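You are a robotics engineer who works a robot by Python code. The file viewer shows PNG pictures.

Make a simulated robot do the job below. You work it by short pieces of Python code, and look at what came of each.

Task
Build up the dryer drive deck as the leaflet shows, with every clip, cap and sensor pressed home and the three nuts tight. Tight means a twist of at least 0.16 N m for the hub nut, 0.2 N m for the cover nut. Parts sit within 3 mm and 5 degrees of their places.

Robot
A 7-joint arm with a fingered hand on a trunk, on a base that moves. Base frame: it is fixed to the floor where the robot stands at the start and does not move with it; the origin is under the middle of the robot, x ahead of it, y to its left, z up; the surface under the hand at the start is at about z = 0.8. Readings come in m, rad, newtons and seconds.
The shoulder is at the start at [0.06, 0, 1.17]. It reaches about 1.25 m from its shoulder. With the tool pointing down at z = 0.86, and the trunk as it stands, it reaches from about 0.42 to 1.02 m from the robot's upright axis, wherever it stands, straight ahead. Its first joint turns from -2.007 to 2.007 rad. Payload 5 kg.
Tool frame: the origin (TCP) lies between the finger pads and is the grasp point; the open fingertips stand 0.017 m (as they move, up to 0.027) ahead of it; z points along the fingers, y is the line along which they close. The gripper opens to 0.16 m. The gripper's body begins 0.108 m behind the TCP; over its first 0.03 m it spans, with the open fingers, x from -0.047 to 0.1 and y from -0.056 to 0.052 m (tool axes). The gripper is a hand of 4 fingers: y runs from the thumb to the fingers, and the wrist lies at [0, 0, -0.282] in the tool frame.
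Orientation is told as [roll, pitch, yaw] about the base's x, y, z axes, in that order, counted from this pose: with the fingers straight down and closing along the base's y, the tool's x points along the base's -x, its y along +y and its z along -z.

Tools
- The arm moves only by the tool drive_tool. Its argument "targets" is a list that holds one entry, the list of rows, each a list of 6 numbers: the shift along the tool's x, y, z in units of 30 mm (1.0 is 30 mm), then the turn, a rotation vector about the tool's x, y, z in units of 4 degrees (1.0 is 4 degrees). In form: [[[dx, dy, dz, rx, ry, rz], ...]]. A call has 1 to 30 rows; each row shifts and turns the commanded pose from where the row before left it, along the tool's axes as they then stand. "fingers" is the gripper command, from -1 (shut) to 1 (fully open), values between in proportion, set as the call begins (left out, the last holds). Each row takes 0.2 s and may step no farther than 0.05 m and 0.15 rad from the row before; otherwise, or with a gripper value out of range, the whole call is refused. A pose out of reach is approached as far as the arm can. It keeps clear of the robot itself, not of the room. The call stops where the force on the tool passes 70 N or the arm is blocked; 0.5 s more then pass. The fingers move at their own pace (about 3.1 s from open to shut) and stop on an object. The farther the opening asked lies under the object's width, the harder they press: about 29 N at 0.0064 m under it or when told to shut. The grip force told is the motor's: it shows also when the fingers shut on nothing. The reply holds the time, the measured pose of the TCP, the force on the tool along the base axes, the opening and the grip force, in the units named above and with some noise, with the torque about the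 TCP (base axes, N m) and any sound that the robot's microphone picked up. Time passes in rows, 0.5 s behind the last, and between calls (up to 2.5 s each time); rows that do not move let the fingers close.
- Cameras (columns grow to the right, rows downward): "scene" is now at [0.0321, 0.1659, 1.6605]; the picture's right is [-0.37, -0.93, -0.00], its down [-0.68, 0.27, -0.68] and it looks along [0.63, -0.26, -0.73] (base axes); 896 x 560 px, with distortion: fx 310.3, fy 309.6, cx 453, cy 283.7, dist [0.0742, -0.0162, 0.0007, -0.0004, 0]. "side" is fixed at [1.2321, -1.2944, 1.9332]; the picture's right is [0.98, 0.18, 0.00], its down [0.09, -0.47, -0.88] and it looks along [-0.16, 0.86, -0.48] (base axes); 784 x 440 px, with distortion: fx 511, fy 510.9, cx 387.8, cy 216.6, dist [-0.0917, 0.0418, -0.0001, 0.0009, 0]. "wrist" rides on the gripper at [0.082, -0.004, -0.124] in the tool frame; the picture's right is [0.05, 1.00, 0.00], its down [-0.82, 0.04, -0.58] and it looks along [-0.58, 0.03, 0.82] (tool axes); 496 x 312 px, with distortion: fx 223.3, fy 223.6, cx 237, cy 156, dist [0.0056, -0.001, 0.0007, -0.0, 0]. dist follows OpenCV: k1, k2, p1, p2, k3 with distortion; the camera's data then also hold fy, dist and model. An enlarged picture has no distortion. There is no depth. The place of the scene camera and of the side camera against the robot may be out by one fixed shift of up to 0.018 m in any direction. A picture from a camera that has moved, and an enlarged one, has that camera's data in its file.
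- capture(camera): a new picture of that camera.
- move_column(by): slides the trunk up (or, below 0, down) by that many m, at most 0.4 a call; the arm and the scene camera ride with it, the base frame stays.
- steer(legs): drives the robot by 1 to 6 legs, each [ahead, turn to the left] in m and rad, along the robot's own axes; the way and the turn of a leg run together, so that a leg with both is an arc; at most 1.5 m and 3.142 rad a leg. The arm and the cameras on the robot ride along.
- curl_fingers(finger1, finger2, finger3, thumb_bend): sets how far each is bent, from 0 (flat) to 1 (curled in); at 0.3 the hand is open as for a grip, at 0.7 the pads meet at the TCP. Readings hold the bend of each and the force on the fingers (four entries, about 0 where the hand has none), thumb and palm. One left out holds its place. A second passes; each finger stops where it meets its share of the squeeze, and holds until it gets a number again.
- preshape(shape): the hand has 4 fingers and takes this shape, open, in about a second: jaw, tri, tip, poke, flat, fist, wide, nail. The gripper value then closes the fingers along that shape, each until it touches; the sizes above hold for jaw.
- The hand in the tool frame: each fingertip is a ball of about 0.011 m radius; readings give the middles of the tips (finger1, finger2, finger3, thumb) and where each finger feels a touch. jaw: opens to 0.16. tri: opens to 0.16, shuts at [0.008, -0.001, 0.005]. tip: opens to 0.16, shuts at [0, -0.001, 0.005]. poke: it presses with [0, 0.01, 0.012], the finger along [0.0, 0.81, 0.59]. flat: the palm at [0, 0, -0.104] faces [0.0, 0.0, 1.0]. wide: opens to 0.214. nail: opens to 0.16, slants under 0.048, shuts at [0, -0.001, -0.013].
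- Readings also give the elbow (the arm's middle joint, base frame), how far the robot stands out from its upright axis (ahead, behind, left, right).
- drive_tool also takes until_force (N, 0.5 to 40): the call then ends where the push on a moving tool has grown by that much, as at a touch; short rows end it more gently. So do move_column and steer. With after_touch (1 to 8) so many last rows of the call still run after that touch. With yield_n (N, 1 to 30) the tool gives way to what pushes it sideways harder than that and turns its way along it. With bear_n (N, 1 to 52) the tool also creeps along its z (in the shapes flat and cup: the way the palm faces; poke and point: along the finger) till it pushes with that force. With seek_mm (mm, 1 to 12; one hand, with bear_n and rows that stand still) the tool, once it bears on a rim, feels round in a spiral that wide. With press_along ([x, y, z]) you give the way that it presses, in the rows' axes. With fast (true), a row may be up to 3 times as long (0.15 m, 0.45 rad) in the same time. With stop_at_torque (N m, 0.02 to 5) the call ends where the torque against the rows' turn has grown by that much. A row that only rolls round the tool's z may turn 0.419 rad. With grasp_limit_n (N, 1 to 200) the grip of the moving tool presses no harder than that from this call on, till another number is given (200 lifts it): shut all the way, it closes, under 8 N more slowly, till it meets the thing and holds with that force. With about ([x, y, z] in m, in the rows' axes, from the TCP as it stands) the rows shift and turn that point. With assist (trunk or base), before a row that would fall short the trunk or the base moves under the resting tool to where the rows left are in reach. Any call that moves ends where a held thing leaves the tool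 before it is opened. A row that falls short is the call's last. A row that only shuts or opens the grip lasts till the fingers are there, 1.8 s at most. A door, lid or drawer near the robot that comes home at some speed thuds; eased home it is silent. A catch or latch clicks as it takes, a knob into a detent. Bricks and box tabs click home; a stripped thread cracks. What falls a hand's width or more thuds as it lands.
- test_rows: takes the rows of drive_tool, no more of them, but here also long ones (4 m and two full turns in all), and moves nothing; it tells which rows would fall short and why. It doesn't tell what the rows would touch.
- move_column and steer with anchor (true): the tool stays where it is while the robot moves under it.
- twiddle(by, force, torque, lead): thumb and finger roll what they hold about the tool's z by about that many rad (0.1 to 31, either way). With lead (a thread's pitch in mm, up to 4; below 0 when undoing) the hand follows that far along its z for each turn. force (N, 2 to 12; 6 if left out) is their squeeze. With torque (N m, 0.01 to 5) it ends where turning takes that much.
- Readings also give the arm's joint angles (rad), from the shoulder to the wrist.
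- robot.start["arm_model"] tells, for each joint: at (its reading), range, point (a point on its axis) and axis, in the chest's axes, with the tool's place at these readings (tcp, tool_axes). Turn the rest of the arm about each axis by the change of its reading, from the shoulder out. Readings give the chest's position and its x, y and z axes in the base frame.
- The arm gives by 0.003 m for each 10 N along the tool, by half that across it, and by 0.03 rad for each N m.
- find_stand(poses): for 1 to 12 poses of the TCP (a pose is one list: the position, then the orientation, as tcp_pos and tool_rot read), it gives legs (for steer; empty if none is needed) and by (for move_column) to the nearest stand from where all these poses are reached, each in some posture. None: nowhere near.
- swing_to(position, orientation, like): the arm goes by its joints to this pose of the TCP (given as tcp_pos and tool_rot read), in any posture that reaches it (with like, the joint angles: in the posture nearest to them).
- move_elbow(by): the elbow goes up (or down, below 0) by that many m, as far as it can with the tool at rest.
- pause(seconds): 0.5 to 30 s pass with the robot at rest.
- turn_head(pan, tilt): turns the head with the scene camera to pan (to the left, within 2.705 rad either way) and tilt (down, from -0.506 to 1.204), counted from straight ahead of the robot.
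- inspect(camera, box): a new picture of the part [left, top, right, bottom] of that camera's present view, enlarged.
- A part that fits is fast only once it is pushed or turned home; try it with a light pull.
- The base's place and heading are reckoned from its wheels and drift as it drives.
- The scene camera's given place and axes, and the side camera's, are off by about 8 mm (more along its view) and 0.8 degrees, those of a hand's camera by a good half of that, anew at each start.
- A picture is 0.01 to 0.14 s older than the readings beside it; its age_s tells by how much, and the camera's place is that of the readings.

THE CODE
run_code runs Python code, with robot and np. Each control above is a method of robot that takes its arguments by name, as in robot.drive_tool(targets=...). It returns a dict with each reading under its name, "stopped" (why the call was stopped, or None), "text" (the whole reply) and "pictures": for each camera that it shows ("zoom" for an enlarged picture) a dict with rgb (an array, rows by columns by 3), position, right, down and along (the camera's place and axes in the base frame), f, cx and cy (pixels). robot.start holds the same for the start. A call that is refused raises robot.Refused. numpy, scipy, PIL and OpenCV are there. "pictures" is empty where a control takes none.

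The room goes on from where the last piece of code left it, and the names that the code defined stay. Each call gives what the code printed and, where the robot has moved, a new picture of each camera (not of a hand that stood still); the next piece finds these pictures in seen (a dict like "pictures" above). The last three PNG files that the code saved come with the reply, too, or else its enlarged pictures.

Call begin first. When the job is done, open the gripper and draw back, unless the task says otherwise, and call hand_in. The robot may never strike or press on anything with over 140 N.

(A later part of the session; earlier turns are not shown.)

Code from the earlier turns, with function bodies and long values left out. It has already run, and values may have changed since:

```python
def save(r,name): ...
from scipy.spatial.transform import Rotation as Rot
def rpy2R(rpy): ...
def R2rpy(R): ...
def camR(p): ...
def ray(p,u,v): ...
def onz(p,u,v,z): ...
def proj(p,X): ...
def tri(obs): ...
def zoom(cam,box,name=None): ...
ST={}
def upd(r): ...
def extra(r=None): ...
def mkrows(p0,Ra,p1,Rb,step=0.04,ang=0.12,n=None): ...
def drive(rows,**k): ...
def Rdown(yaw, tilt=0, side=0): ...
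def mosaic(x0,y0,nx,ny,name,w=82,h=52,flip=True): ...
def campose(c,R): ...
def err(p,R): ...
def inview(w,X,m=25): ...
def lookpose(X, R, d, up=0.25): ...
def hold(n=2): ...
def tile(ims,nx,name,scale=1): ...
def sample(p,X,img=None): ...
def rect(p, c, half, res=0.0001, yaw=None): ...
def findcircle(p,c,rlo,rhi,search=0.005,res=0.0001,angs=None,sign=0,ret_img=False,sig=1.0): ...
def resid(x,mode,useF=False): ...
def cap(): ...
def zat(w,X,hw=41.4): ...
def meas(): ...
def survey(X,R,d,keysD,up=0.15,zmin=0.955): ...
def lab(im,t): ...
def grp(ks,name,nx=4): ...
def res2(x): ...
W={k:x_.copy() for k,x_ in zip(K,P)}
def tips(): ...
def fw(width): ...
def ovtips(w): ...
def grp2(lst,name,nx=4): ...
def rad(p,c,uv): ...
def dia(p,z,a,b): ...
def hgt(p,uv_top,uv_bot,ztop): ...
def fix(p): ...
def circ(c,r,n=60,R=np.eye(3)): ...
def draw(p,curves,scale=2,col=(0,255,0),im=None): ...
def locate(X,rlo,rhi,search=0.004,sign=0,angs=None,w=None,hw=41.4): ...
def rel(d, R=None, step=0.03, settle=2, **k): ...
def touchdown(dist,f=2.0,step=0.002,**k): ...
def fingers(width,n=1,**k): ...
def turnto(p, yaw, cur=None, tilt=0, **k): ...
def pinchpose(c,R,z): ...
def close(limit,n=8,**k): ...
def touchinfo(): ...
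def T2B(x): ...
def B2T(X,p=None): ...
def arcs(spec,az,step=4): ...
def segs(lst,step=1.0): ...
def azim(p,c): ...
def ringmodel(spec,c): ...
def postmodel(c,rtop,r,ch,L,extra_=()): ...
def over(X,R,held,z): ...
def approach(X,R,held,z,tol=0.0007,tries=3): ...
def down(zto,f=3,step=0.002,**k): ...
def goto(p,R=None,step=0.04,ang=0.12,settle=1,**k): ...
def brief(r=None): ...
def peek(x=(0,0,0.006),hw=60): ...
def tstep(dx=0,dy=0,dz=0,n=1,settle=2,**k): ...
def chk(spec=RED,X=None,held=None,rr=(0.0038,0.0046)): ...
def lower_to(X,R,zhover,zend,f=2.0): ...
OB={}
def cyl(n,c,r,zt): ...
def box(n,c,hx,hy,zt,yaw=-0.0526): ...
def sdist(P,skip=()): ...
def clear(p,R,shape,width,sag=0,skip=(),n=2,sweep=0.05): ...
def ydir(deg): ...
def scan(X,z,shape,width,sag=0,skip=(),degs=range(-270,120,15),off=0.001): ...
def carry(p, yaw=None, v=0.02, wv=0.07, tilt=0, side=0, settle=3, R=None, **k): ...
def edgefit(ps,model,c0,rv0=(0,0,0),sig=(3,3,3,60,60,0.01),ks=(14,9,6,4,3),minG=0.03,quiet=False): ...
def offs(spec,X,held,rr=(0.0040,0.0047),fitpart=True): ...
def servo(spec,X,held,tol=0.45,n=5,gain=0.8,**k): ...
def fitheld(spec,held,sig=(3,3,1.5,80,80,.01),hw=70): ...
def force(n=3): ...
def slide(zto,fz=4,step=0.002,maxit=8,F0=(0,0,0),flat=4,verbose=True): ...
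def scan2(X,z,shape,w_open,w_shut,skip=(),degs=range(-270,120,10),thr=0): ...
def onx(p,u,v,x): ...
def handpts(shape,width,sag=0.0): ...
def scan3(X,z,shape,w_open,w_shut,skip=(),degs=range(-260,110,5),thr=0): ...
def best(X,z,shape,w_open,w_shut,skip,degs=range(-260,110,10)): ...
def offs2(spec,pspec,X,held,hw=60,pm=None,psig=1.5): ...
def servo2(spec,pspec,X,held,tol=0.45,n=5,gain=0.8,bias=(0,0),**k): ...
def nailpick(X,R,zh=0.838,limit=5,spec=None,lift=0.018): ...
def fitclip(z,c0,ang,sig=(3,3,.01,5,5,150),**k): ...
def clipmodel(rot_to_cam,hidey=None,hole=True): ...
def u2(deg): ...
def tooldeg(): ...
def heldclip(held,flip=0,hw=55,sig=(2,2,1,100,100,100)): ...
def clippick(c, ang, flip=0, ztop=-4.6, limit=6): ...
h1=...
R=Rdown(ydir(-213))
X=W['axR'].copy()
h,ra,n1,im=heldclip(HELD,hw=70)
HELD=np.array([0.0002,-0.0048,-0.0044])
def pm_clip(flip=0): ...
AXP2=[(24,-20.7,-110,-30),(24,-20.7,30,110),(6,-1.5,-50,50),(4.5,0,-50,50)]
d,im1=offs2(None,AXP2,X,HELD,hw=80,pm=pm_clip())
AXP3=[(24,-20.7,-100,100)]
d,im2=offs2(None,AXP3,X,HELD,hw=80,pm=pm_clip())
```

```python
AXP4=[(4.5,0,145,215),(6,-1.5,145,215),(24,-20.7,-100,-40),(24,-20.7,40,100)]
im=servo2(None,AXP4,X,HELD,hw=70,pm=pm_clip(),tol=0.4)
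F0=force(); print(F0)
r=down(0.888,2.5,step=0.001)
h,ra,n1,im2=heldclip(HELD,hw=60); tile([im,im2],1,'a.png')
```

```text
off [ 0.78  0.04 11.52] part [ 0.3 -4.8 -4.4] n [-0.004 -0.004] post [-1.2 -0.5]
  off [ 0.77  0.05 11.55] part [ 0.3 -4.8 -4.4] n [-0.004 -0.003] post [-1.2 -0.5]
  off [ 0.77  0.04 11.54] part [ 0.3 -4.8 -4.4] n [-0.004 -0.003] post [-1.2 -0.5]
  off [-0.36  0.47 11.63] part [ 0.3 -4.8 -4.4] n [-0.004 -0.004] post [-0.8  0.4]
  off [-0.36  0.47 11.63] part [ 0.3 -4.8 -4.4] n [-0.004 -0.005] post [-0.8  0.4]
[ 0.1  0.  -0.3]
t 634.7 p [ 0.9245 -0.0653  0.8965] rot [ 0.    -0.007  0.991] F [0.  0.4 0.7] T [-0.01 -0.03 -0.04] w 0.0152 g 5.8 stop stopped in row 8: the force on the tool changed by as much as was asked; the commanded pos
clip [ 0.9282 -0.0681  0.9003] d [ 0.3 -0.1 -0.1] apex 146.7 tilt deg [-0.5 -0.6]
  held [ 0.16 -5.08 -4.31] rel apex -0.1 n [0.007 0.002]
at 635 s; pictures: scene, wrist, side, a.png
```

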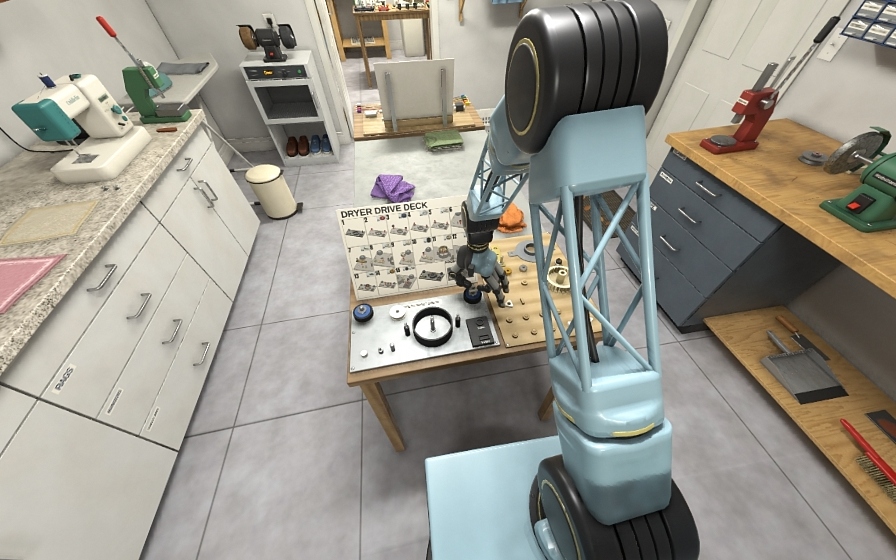

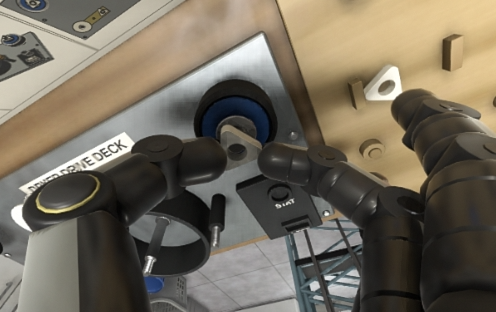

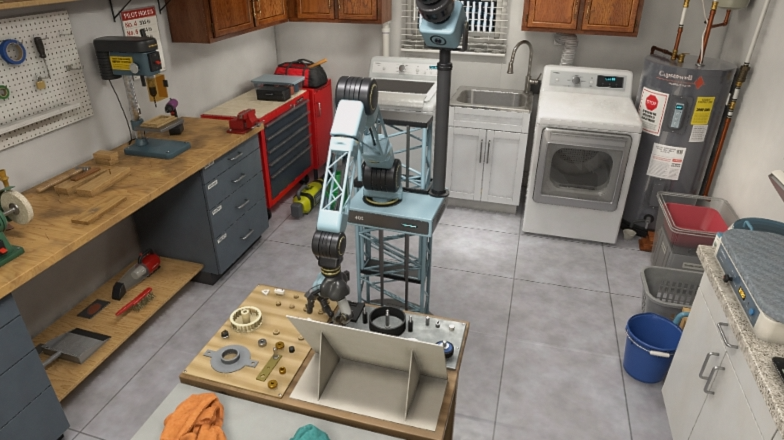

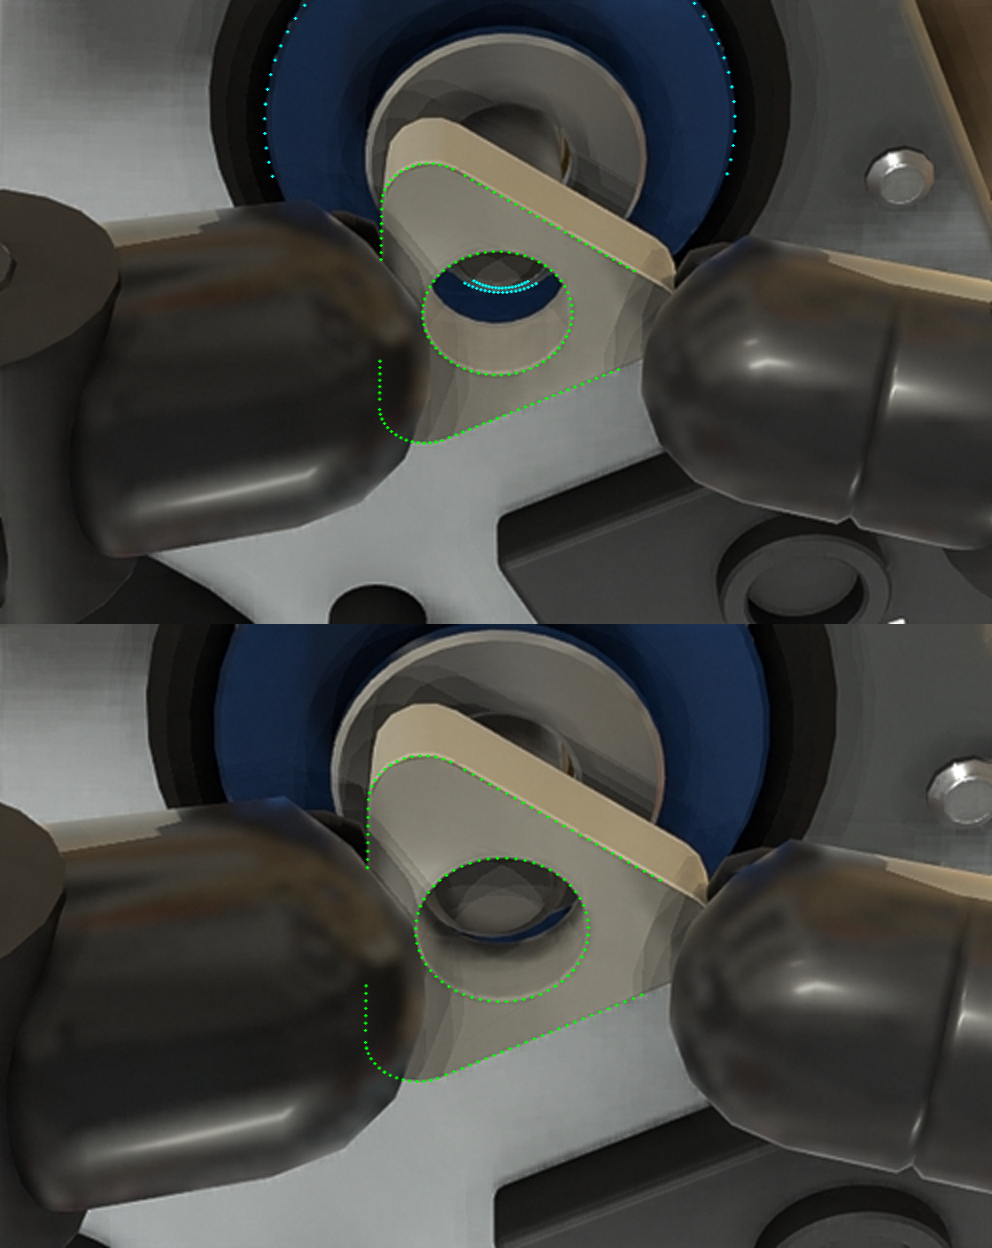

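```python
AXP5=[(4.5,0,110,250),(6,-1.5,120,240),(24,-20.7,-100,-50),(24,-20.7,50,100)]
HELD=h.copy()
d,im=offs2(None,AXP5,X,HELD,hw=50,pm=pm_clip())
print(force()); tile([im],1,'a.png')
```

```text
off [-0.94 -0.68  7.83] part [ 0.2 -5.1 -4.3] n [0.007 0.001] post [-0.3 -0.1]
[-0.4 -0.6  0. ]
at 635 s; pictures: scene, wrist, side, a.png
```

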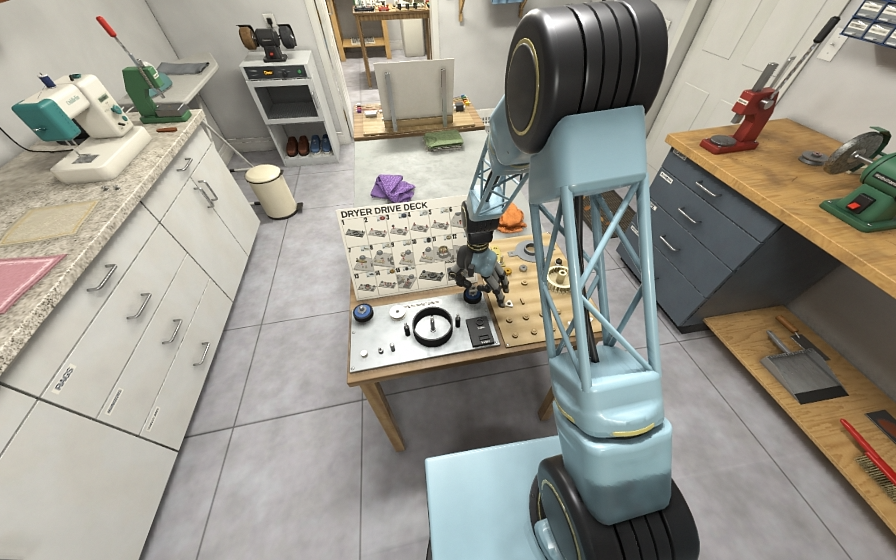

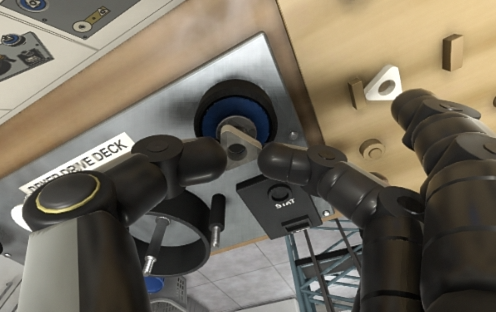

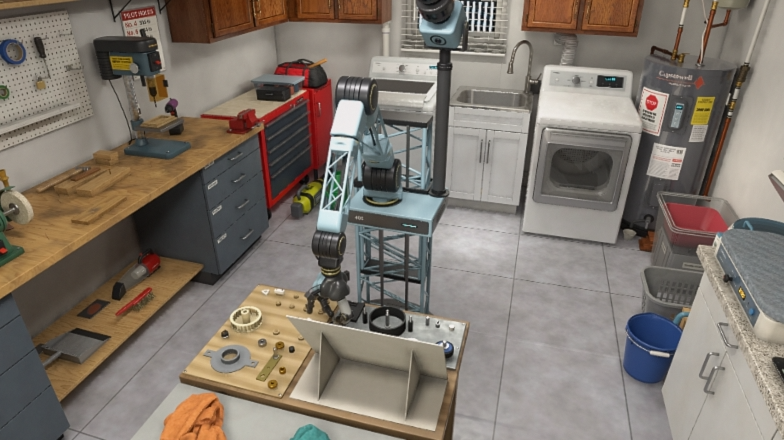

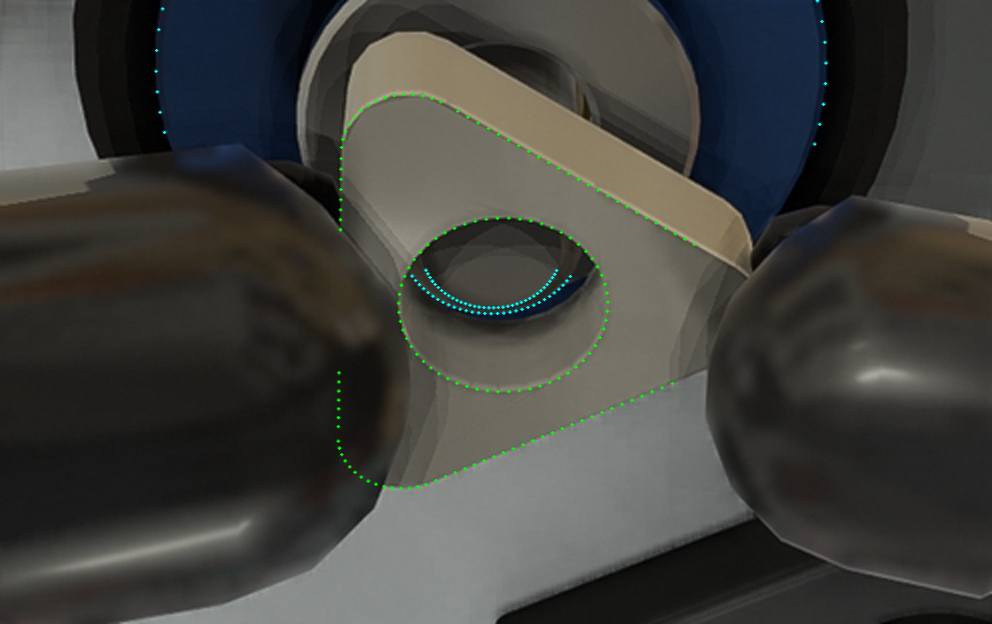

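```python
im=servo2(None,AXP5,X,HELD,hw=50,pm=pm_clip(),tol=0.4,n=4)
r=down(0.887,3,step=0.001)
h,ra,n1,im2=heldclip(HELD,hw=50); tile([im,im2],1,'a.png'); print(force())
```

```text
off [-0.87 -0.63  7.75] part [ 0.2 -5.1 -4.3] n [0.007 0.   ] post [-0.3 -0.1]
  off [-0.02  0.38  6.76] part [ 0.2 -5.1 -4.3] n [ 0.007 -0.002] post [-0.5  0.3]
t 638.0 p [ 0.9247 -0.0652  0.8877] rot [ 0.    -0.006  0.994] F [0.3 0.1 0.1] T [ 0.04 -0.04 -0.02] w 0.0152 g 6.5 stop 
clip [ 0.9287 -0.0677  0.8921] d [ 0.   0.1 -0.1] apex 147.0 tilt deg [-0.  -0.9]
  held [ 0.11 -5.06 -4.2 ] rel apex 0.1 n [ 0.008 -0.008]
[ 0.4 -0.8 -0.4]
at 639 s; pictures: scene, wrist, side, a.png
```

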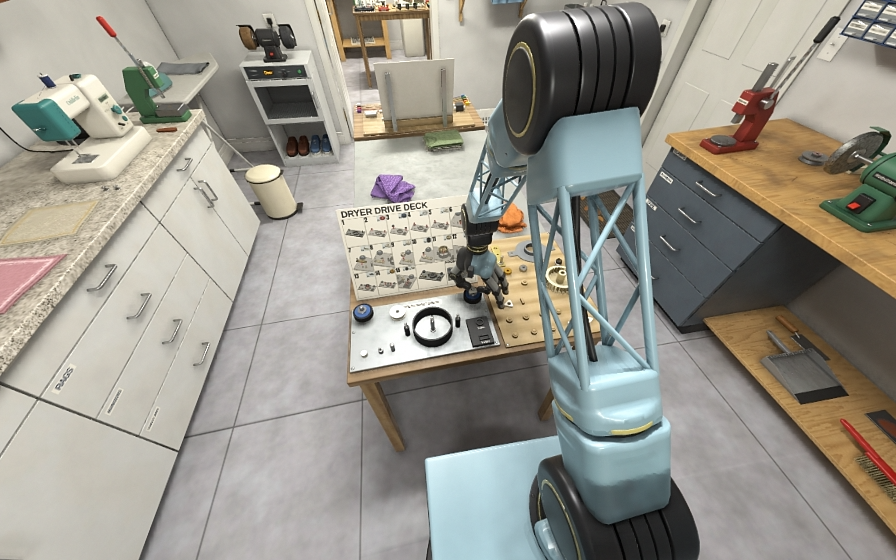

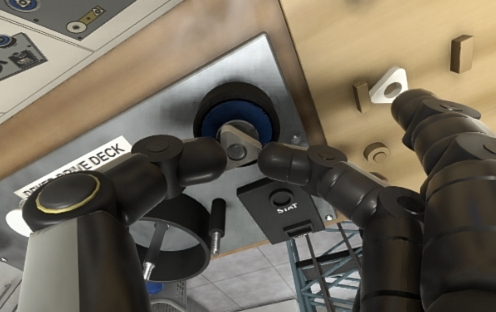

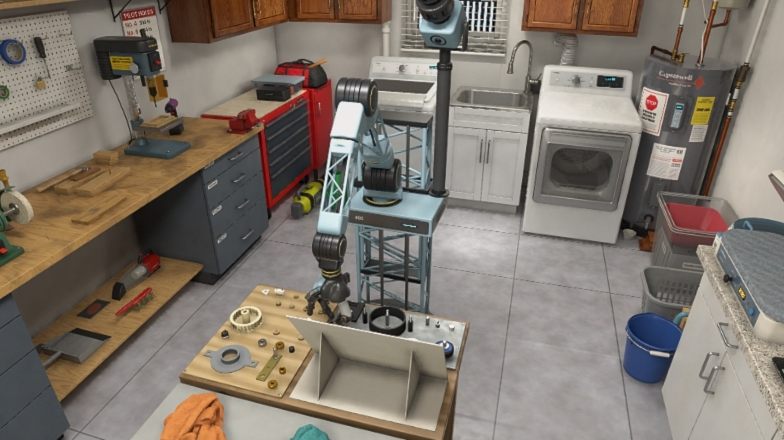

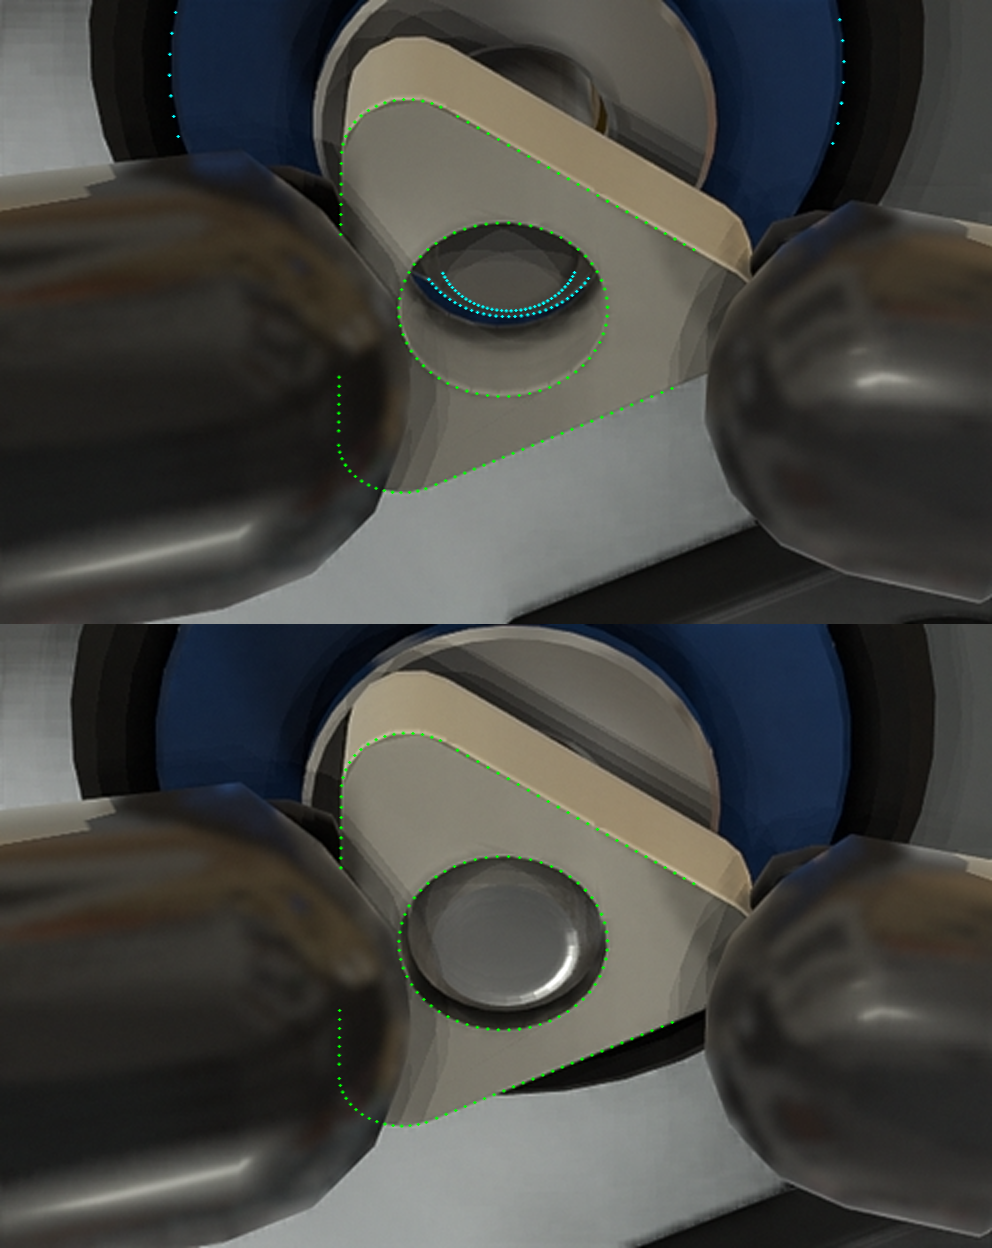

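```python
r=down(0.878,4,step=0.001); extra(); print(force()); tips(); touchinfo()
h,ra,n1,im2=heldclip(HELD,hw=50); tile([im2],1,'a.png')
```

```text
t 641.0 p [ 0.9247 -0.0647  0.8815] rot [-0.002 -0.007  0.991] F [0.2 0.1 2.8] T [-0.01 -0.02 -0.01] w 0.0155 g 6.7 stop stopped in row 9: the force on the tool changed by as much as was asked; the commanded pos
   SOUND ['heard: snap']
   >> touch: [-, [0.0001, 0.0096, -0.0023], -, [0.0004, -0.0149, -0.0026]] | joints allow a turn about the tool's z of: [1.745, -6.109] | heard: snap | stopped in row 9: the force on the tool changed by as much as was asked; the commanded pose now lies on the row's line, as far along as the tool got
[-0.8 -3.1  2.8]
nail w 0.0155 bend [0.27, 0.72, 0.28, 0.55] tips [[0.0303, 0.0941, 0.0032], [0.0004, 0.0168, -0.0125], [-0.0301, 0.0935, 0.0046], [-0.0001, -0.023, -0.0127]] ff [0.0, 7.0, 0.0, 0.1, 7.9, 0.1]
['touch: [-, [0.0, 0.0107, -0.002], -, [-0.0002, -0.0149, -0.0025]]']
clip [ 0.9289 -0.0675  0.886 ] d [ 0.3 -0.1  0.1] apex 145.8 tilt deg [-2.1  0.3]
  held [ 0.06 -5.34 -4.42] rel apex -1.0 n [0.01  0.032]
at 642 s; pictures: scene, wrist, side, a.png
```

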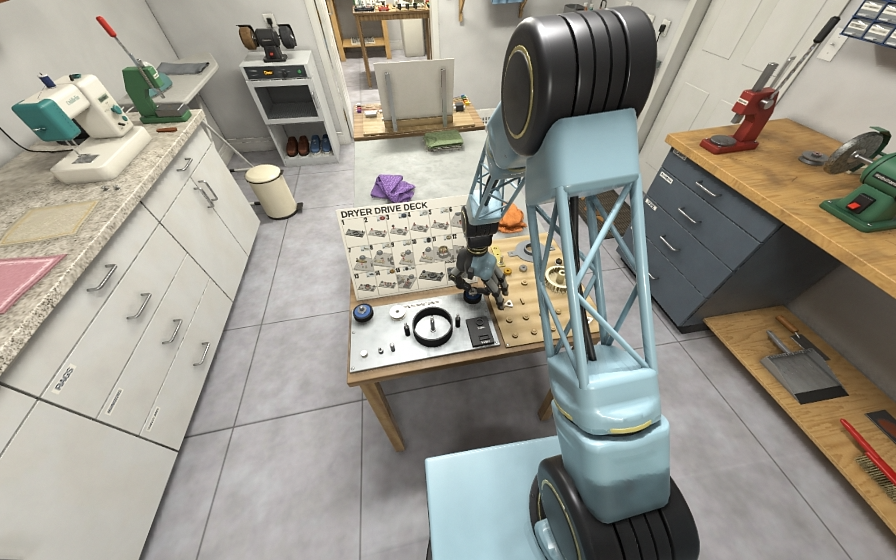

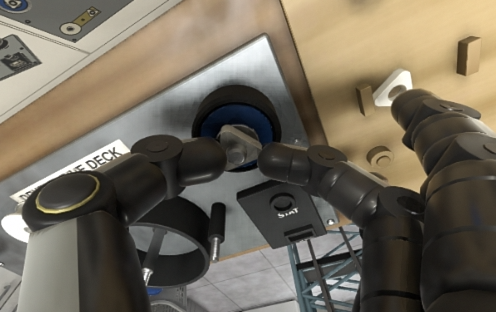

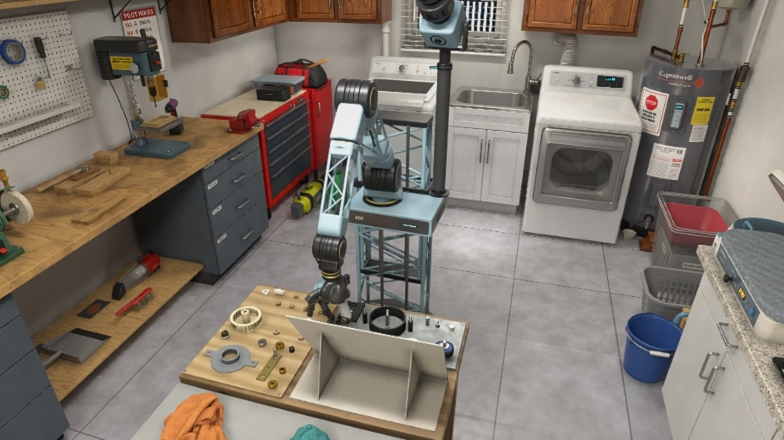

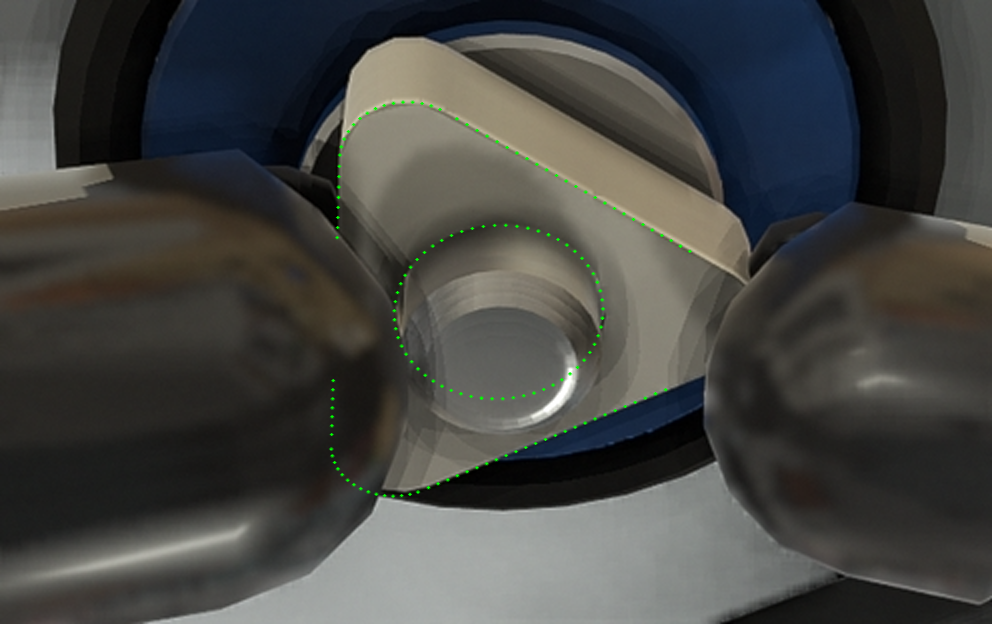

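```python
r=down(0.877,4,step=0.0007); extra(); print(force())
r=goto(ST['p']+[0,0,0.002],None,step=0.001,settle=2); brief(); 
r=goto(ST['p']+[0,0,0.003],None,step=0.0005,settle=0,until_force=2.5); brief(); print(force()); touchinfo()
h,ra,n1,im2=heldclip(HELD,hw=50); tile([im2],1,'a.png')
```

```text
t 643.0 p [ 0.9247 -0.0648  0.8815] rot [-0.001 -0.006  0.992] F [-1.4  0.1  1. ] T [-0.02 -0.01  0.01] w 0.0157 g 6.3 stop stopped in row 4: the force on the tool changed by as much as was asked; the commanded pos
   >> touch: [-, [0.0003, 0.0098, -0.0022], -, [-0.0002, -0.015, -0.0028]] | joints allow a turn about the tool's z of: [1.745, -6.109] | stopped in row 4: the force on the tool changed by as much as was asked; the commanded pose now lies on the row's line, as far along as the tool got
[-0.5  0.6  0.7]
t 644.8 p [ 0.9254 -0.064   0.8838] rot [ 0.    -0.007  0.995] F [-0.5  0.2 -3.6] T [ 0.02  0.   -0.01] w 0.0148 g 6.3 stop 
t 646.4 p [ 0.9251 -0.0645  0.8846] rot [ 0.    -0.006  0.992] F [-0.5  0.6 -4.5] T [ 0.    0.01 -0.01] w 0.0142 g 5.5 stop 
[-0.3  0.9 -2.6]
['touch: [-, [-0.0005, 0.0102, -0.0013], -, [-0.0003, -0.0151, -0.0018]]']
clip [ 0.9284 -0.0685  0.8896] d [-0.7 -0.9  0.4] apex 147.0 tilt deg [-8.1 -6.3]
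  held [ 1.26 -5.01 -4.74] rel apex 0.1 n [0.163 0.059]
at 647 s; pictures: scene, wrist, side, a.png
```

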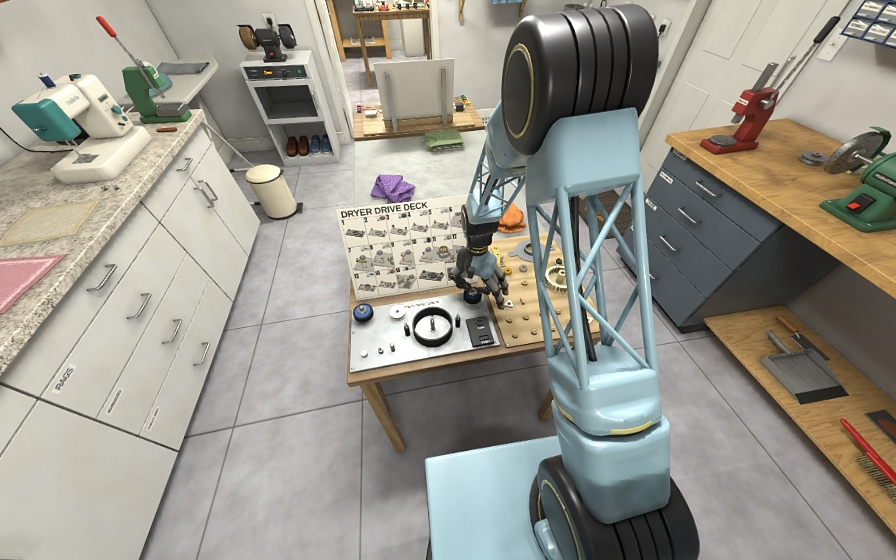

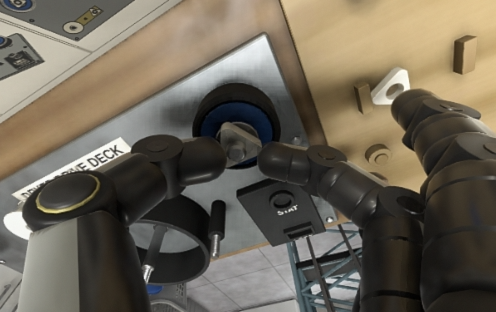

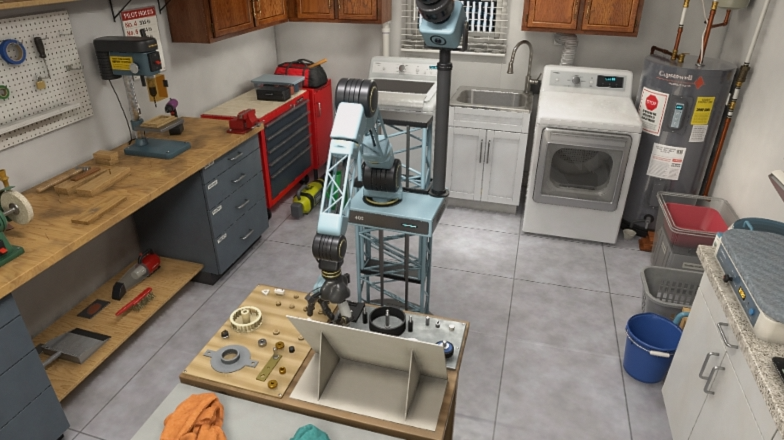

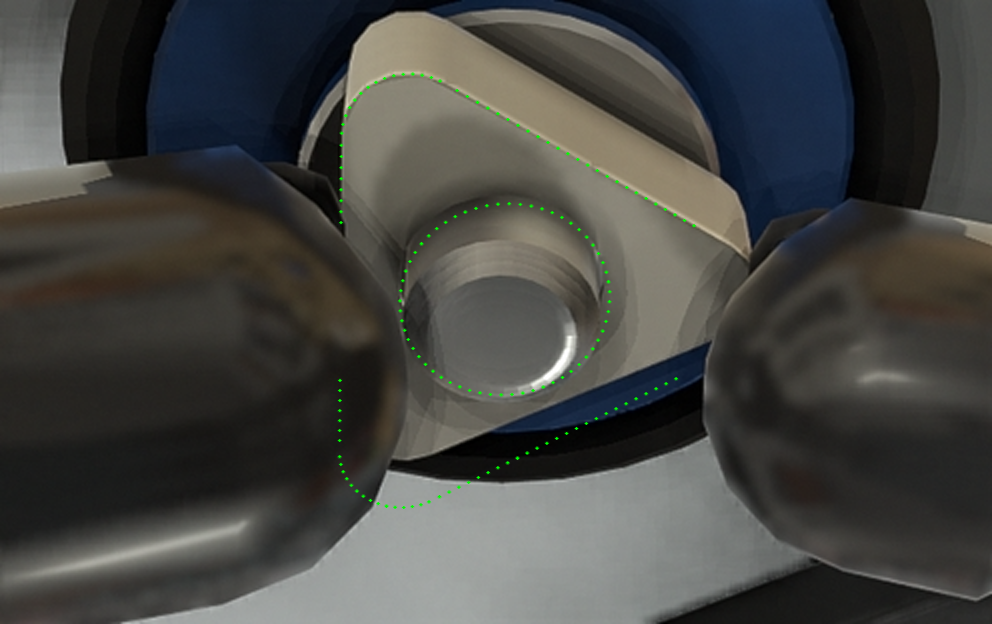

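```python
rel([0,0,-0.001],settle=1)
fingers(0.036,6); brief(); tips()
rel([0,0,0.03],step=0.008); 
w=cap(); z=zat(w,W['axR']-[0,0,0.006],45)
c,a,Rp,im=fitclip(z,np.array([W['axR'][0],W['axR'][1],0.886]),147,hole=False)
cyl('clR',W['axR'],0.016,0.886)
cC=np.array([0.602,0.095,0.8365]); print(OB['clipC'], OB['clipA'], OB['blkA'], OB['blkB'])
for an,fl in ((177,0),(57,0),(-63,0),(177,180),(57,180),(-63,180)):
    for d in (an-fl-360,an-fl,an-fl+360):
        if -265<d<105:
            R=Rdown(ydir(d)); p=pinchpose(cC+0.003*u2(an),R,0.8325)
            print(an,fl,d,clear(p,R,'nail',0.036,0,('clipC',),2),clear(p,R,'nail',0.022,0.8,('clipC',),2,0))
tile([im],1,'a.png')
```

```text
t 650.3 p [ 0.9249 -0.0641  0.8861] rot [ 0.    -0.007  0.992] F [ 0.8 -0.6  0.5] T [-0.02 -0.01 -0.01] w 0.035 g 0.1 stop 
nail w 0.035 bend [0.04, 0.66, 0.01, 0.5] tips [[0.0299, 0.1215, -0.0107], [0.0001, 0.0279, -0.011], [-0.0307, 0.1251, -0.015], [-0.0001, -0.0316, -0.0138]] ff [0.0, 0.1, 0.0, 0.0, 0.0, 0.0]
clip [ 0.9288 -0.0677  0.886 ] d [-0.8 -0.2 -0. ] apex 146.7 tilt deg [-0.  0.]
('c', array([0.6021, 0.0953]), 0.017, np.float64(0.8353243849504896)) ('c', array([ 0.8175, -0.0238]), 0.017, np.float64(0.8353264564618152)) ('b', array([ 0.8383, -0.0284]), (0.004, 0.012, -0.0526), 0.837) ('b', array([ 0.77  , -0.0251]), (0.004, 0.012, -0.0526), 0.837)
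177 0 -183 [(-11.6, 'fuseP', 1), (34.2, 'ped2', 1)] [(-11.6, 'fuseP', 1), (37.8, 'ped2', 1)]
57 0 57 [(10.1, 'fuseP', 0), (62.5, 'wheel', 1)] [(9.8, 'fuseP', 0), (54.0, 'pedc0', 2)]
-63 0 -63 [(-15.5, 'wheel', 2), (21.8, 'ped2', 3)] [(-1.3, 'ped2', 3), (1.0, 'wheel', 2)]
177 180 -3 [(-10.1, 'fuseP', 0), (-0.0, 'ped1', 2)] [(-10.1, 'fuseP', 0), (0.6, 'ped2', 2)]
57 180 -123 [(8.1, 'fuseP', 1), (9.5, 'wheel', 3)] [(8.0, 'fuseP', 1), (17.6, 'wheel', 3)]
-63 180 -243 [(22.5, 'fuseP', 1), (28.6, 'ped2', 1)] [(19.6, 'fuseP', 1), (32.2, 'ped2', 1)]
at 652 s; pictures: scene, wrist, side, a.png
```

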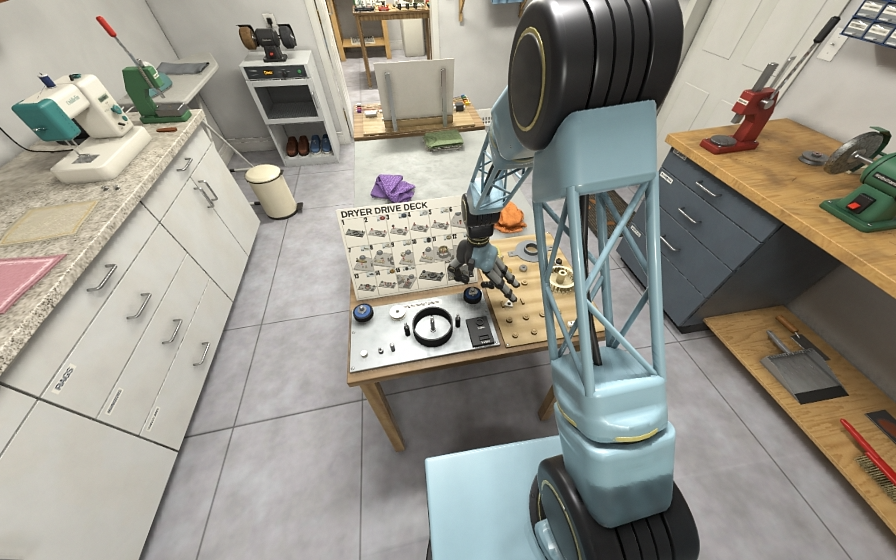

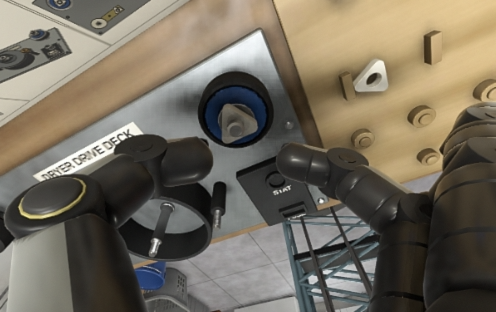

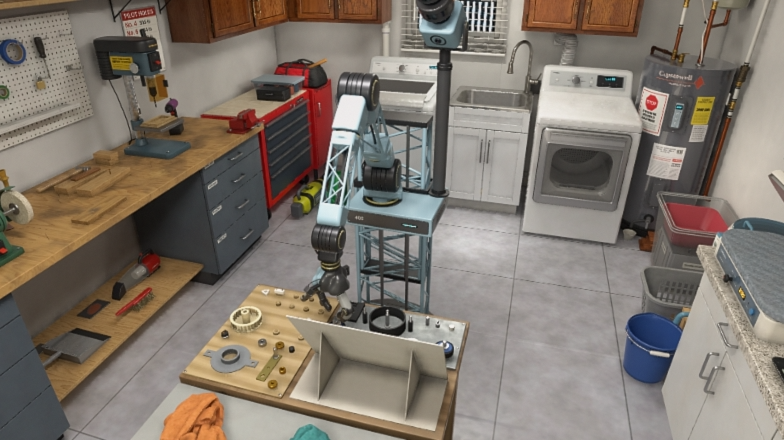

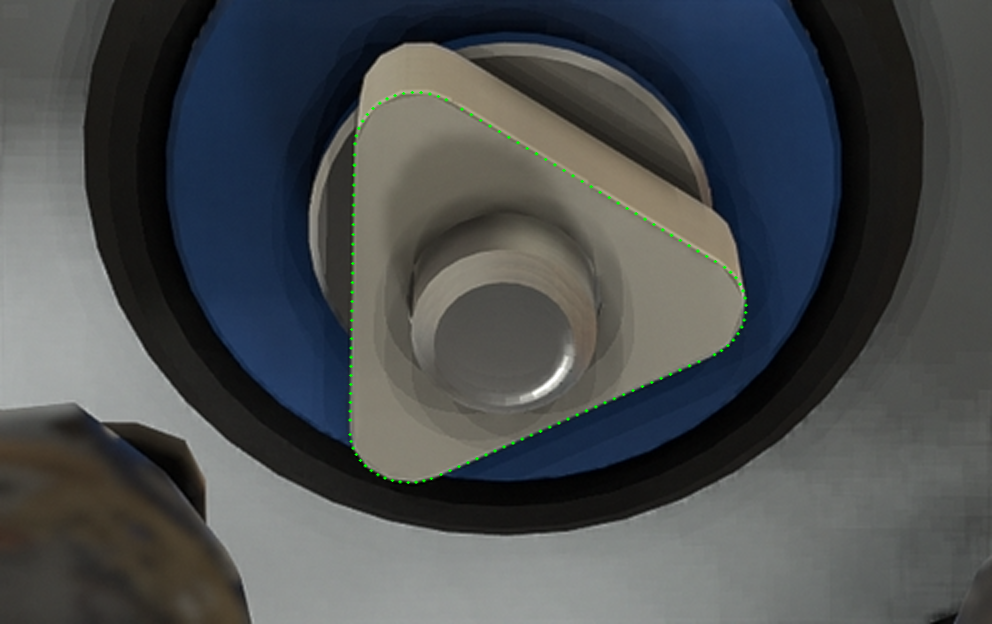

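```python
rel([0,0,0.05])
R=Rdown(ydir(57)); 
turnto(pinchpose(cC,R,0.96),ydir(57)); brief()
goto(pinchpose(cC,R,0.875),R,step=0.02,settle=3); brief()
w=cap(); z=zat(w,cC,50)
c,a,Rp,im=fitclip(z,cC,57); c,a,Rp,im=fitclip(z,c,a); tile([im],1,'a.png')
```

```text
t 661.8 p [0.6034 0.0953 0.9588] rot [-0.005  0.005 -0.57 ] F [-0.7  0.3 -0.1] T [-0.02 -0.02 -0.02] w 0.035 g 0.1 stop 
t 663.5 p [0.6021 0.0976 0.8752] rot [ 0.    -0.003 -0.581] F [-0.1  0.  -0.7] T [-0.01  0.   -0.02] w 0.035 g 0.0 stop 
clip [0.6029 0.0958 0.8365] d [0.9 0.8 0. ] apex 60.8 tilt deg [-0.1  0. ]
clip [0.6029 0.0958 0.8365] d [0. 0. 0.] apex 60.8 tilt deg [-0.1  0. ]
at 664 s; pictures: scene, wrist, side, a.png
```

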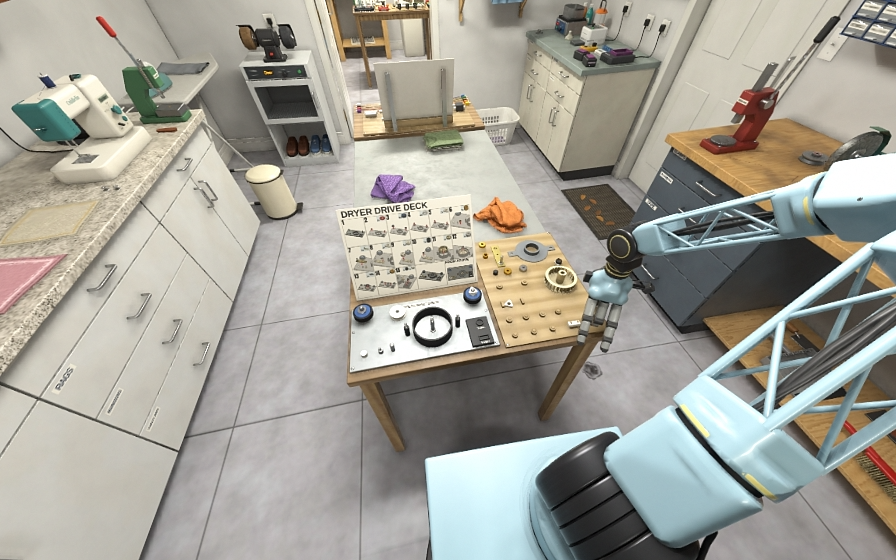

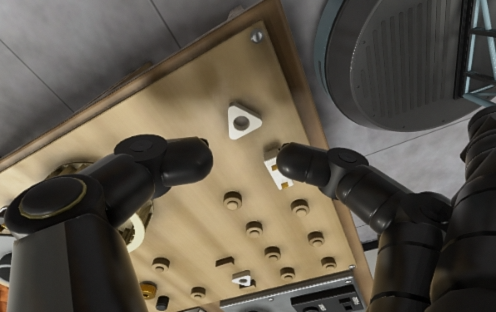

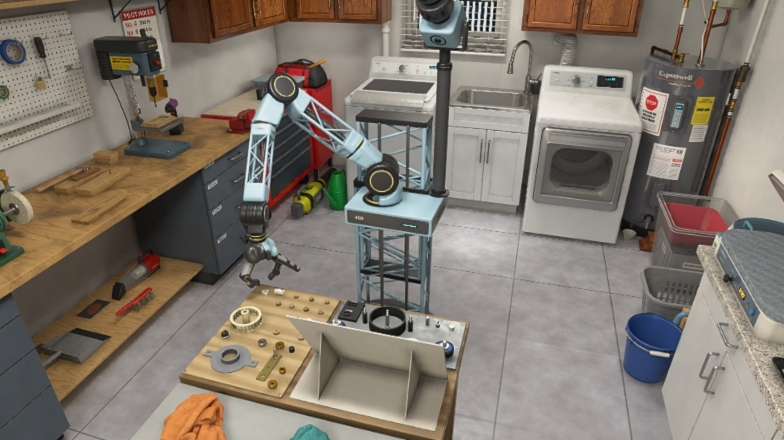

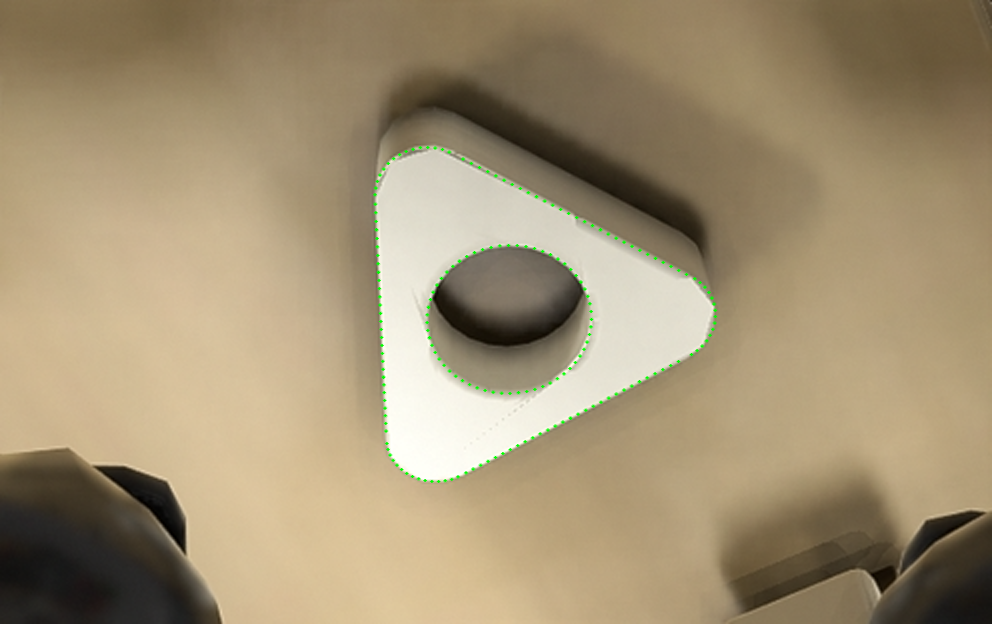

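```python
h,im=clippick(c,a,0,ztop=-4.3); brief(); tile([im],1,'a.png')
```

```text
t 667.2 p [0.6057 0.0995 0.8337] rot [-0.003  0.003 -0.509] F [ 0.3 -0.5 -0.2] T [-0.05  0.   -0.03] w 0.035 g 0.0 stop 
[]
err [0.8 0.3]
clip [0.6035 0.0952 0.8371] d [ 0.8 -0.8  1. ] apex 60.7 tilt deg [ 0. -0.]
  held [-0.52 -4.77 -3.64] rel apex -0.1 n [ 0.003 -0.003]
   z by reading -2.6
clip [0.6027 0.0952 0.8359] d [0.2 0.1 1.1] apex 60.8 tilt deg [-0. -0.]
  held [-0.63 -4.64 -4.75] rel apex -0.1 n [ 0.003 -0.003]
   z by reading -5.3
t 668.6 p [0.6041 0.0999 0.8312] rot [-0.003  0.003 -0.509] F [-0.8  0.8 -0.6] T [0.   0.   0.03] w 0.035 g 0.1 stop
at 669 s; pictures: scene, wrist, side, a.png
```

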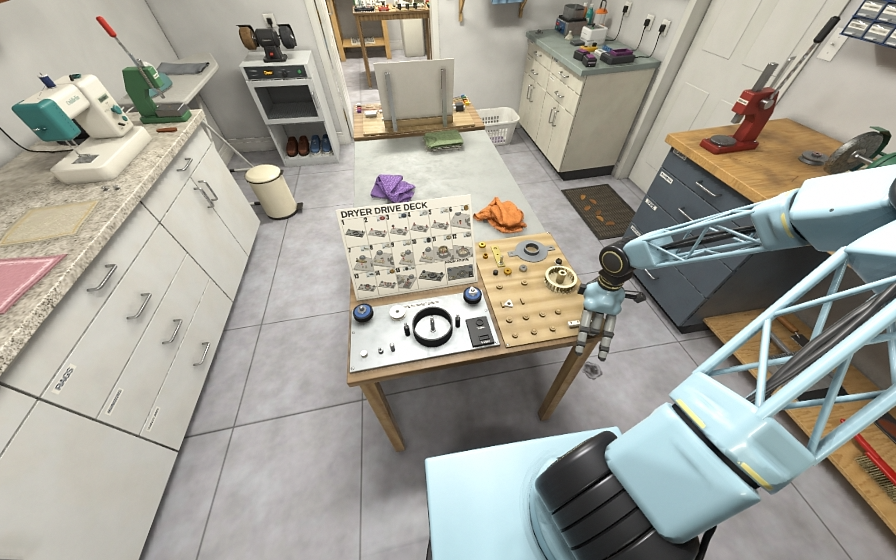

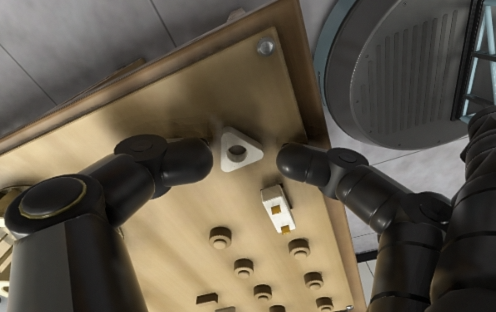

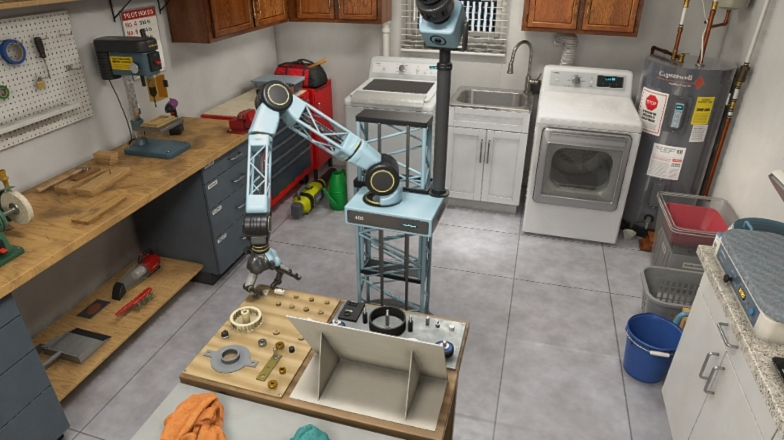

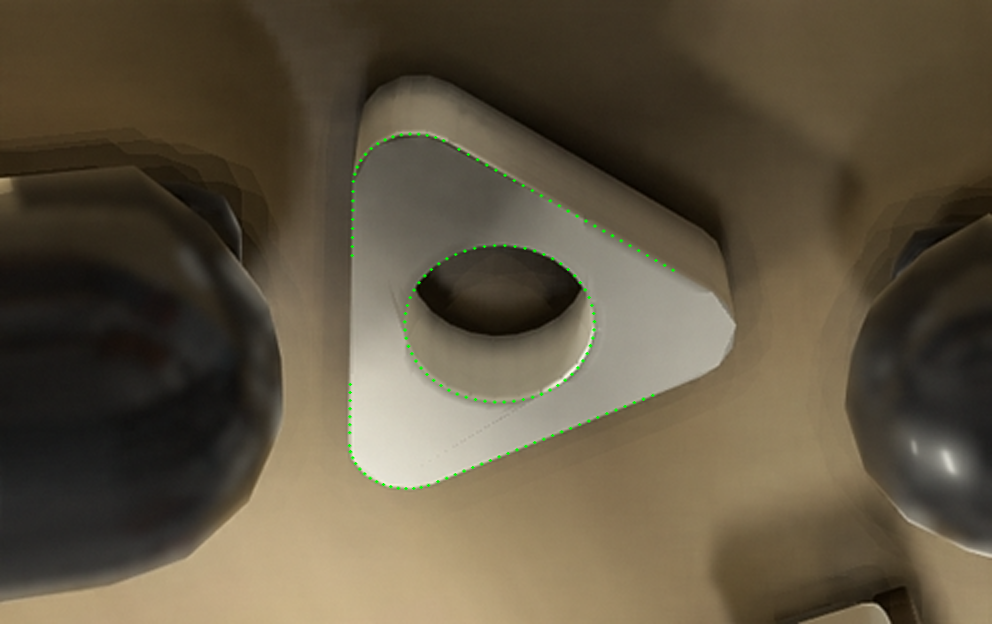

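```python
close(6,9); brief(); tips(); touchinfo()
h0,ra,n1,im0=heldclip(h)
carry(ST['p']+[0,0,0.005],v=0.002); h1,ra,n1,im1=heldclip(h0); upd(robot.pause(seconds=2)); h1,ra,n1,im2=heldclip(h1); tips(); touchinfo()
tile([im0,im2],1,'a.png')
```

```text
t 671.6 p [0.6042 0.0999 0.8315] rot [-0.003  0.003 -0.509] F [0.3 0.2 1.9] T [ 0.    0.01 -0.01] w 0.0151 g 6.2 stop 
nail w 0.0151 bend [0.27, 0.72, 0.27, 0.55] tips [[0.03, 0.095, 0.0043], [-0.0001, 0.0169, -0.0121], [-0.0303, 0.0952, 0.0042], [0.0003, -0.0238, -0.0129]] ff [0.1, 6.1, 0.0, 0.0, 6.2, 0.1]
['touch: [-, [-0.0014, 0.01, -0.0033], -, [0.0004, -0.0161, -0.0021]]']
clip [0.6022 0.0945 0.8361] d [-0.6 -0.8 -0.1] apex 60.7 tilt deg [0.2 0.1]
  held [-0.5  -5.59 -4.67] rel apex -0.2 n [0.001 0.001]
clip [0.6018 0.0945 0.8405] d [ 0.1  0.2 -0.1] apex 60.9 tilt deg [0.4 0.4]
  held [-0.48 -5.38 -4.55] rel apex -0.0 n [0.    0.006]
clip [0.602  0.0945 0.8403] d [ 0.1 -0.  -0.3] apex 61.2 tilt deg [0.2 0.1]
  held [-0.63 -5.35 -4.3 ] rel apex 0.3 n [ 0.002 -0.001]
nail w 0.0149 bend [0.27, 0.72, 0.27, 0.55] tips [[0.03, 0.095, 0.0043], [-0.0001, 0.0169, -0.0121], [-0.0303, 0.0952, 0.0042], [0.0002, -0.0229, -0.0127]] ff [0.1, 5.7, 0.0, 0.0, 5.7, 0.0]
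['touch: [-, [-0.0015, 0.0104, -0.0028], -, [-0.0009, -0.0153, -0.002]]']
at 675 s; pictures: scene, wrist, side, a.png
```

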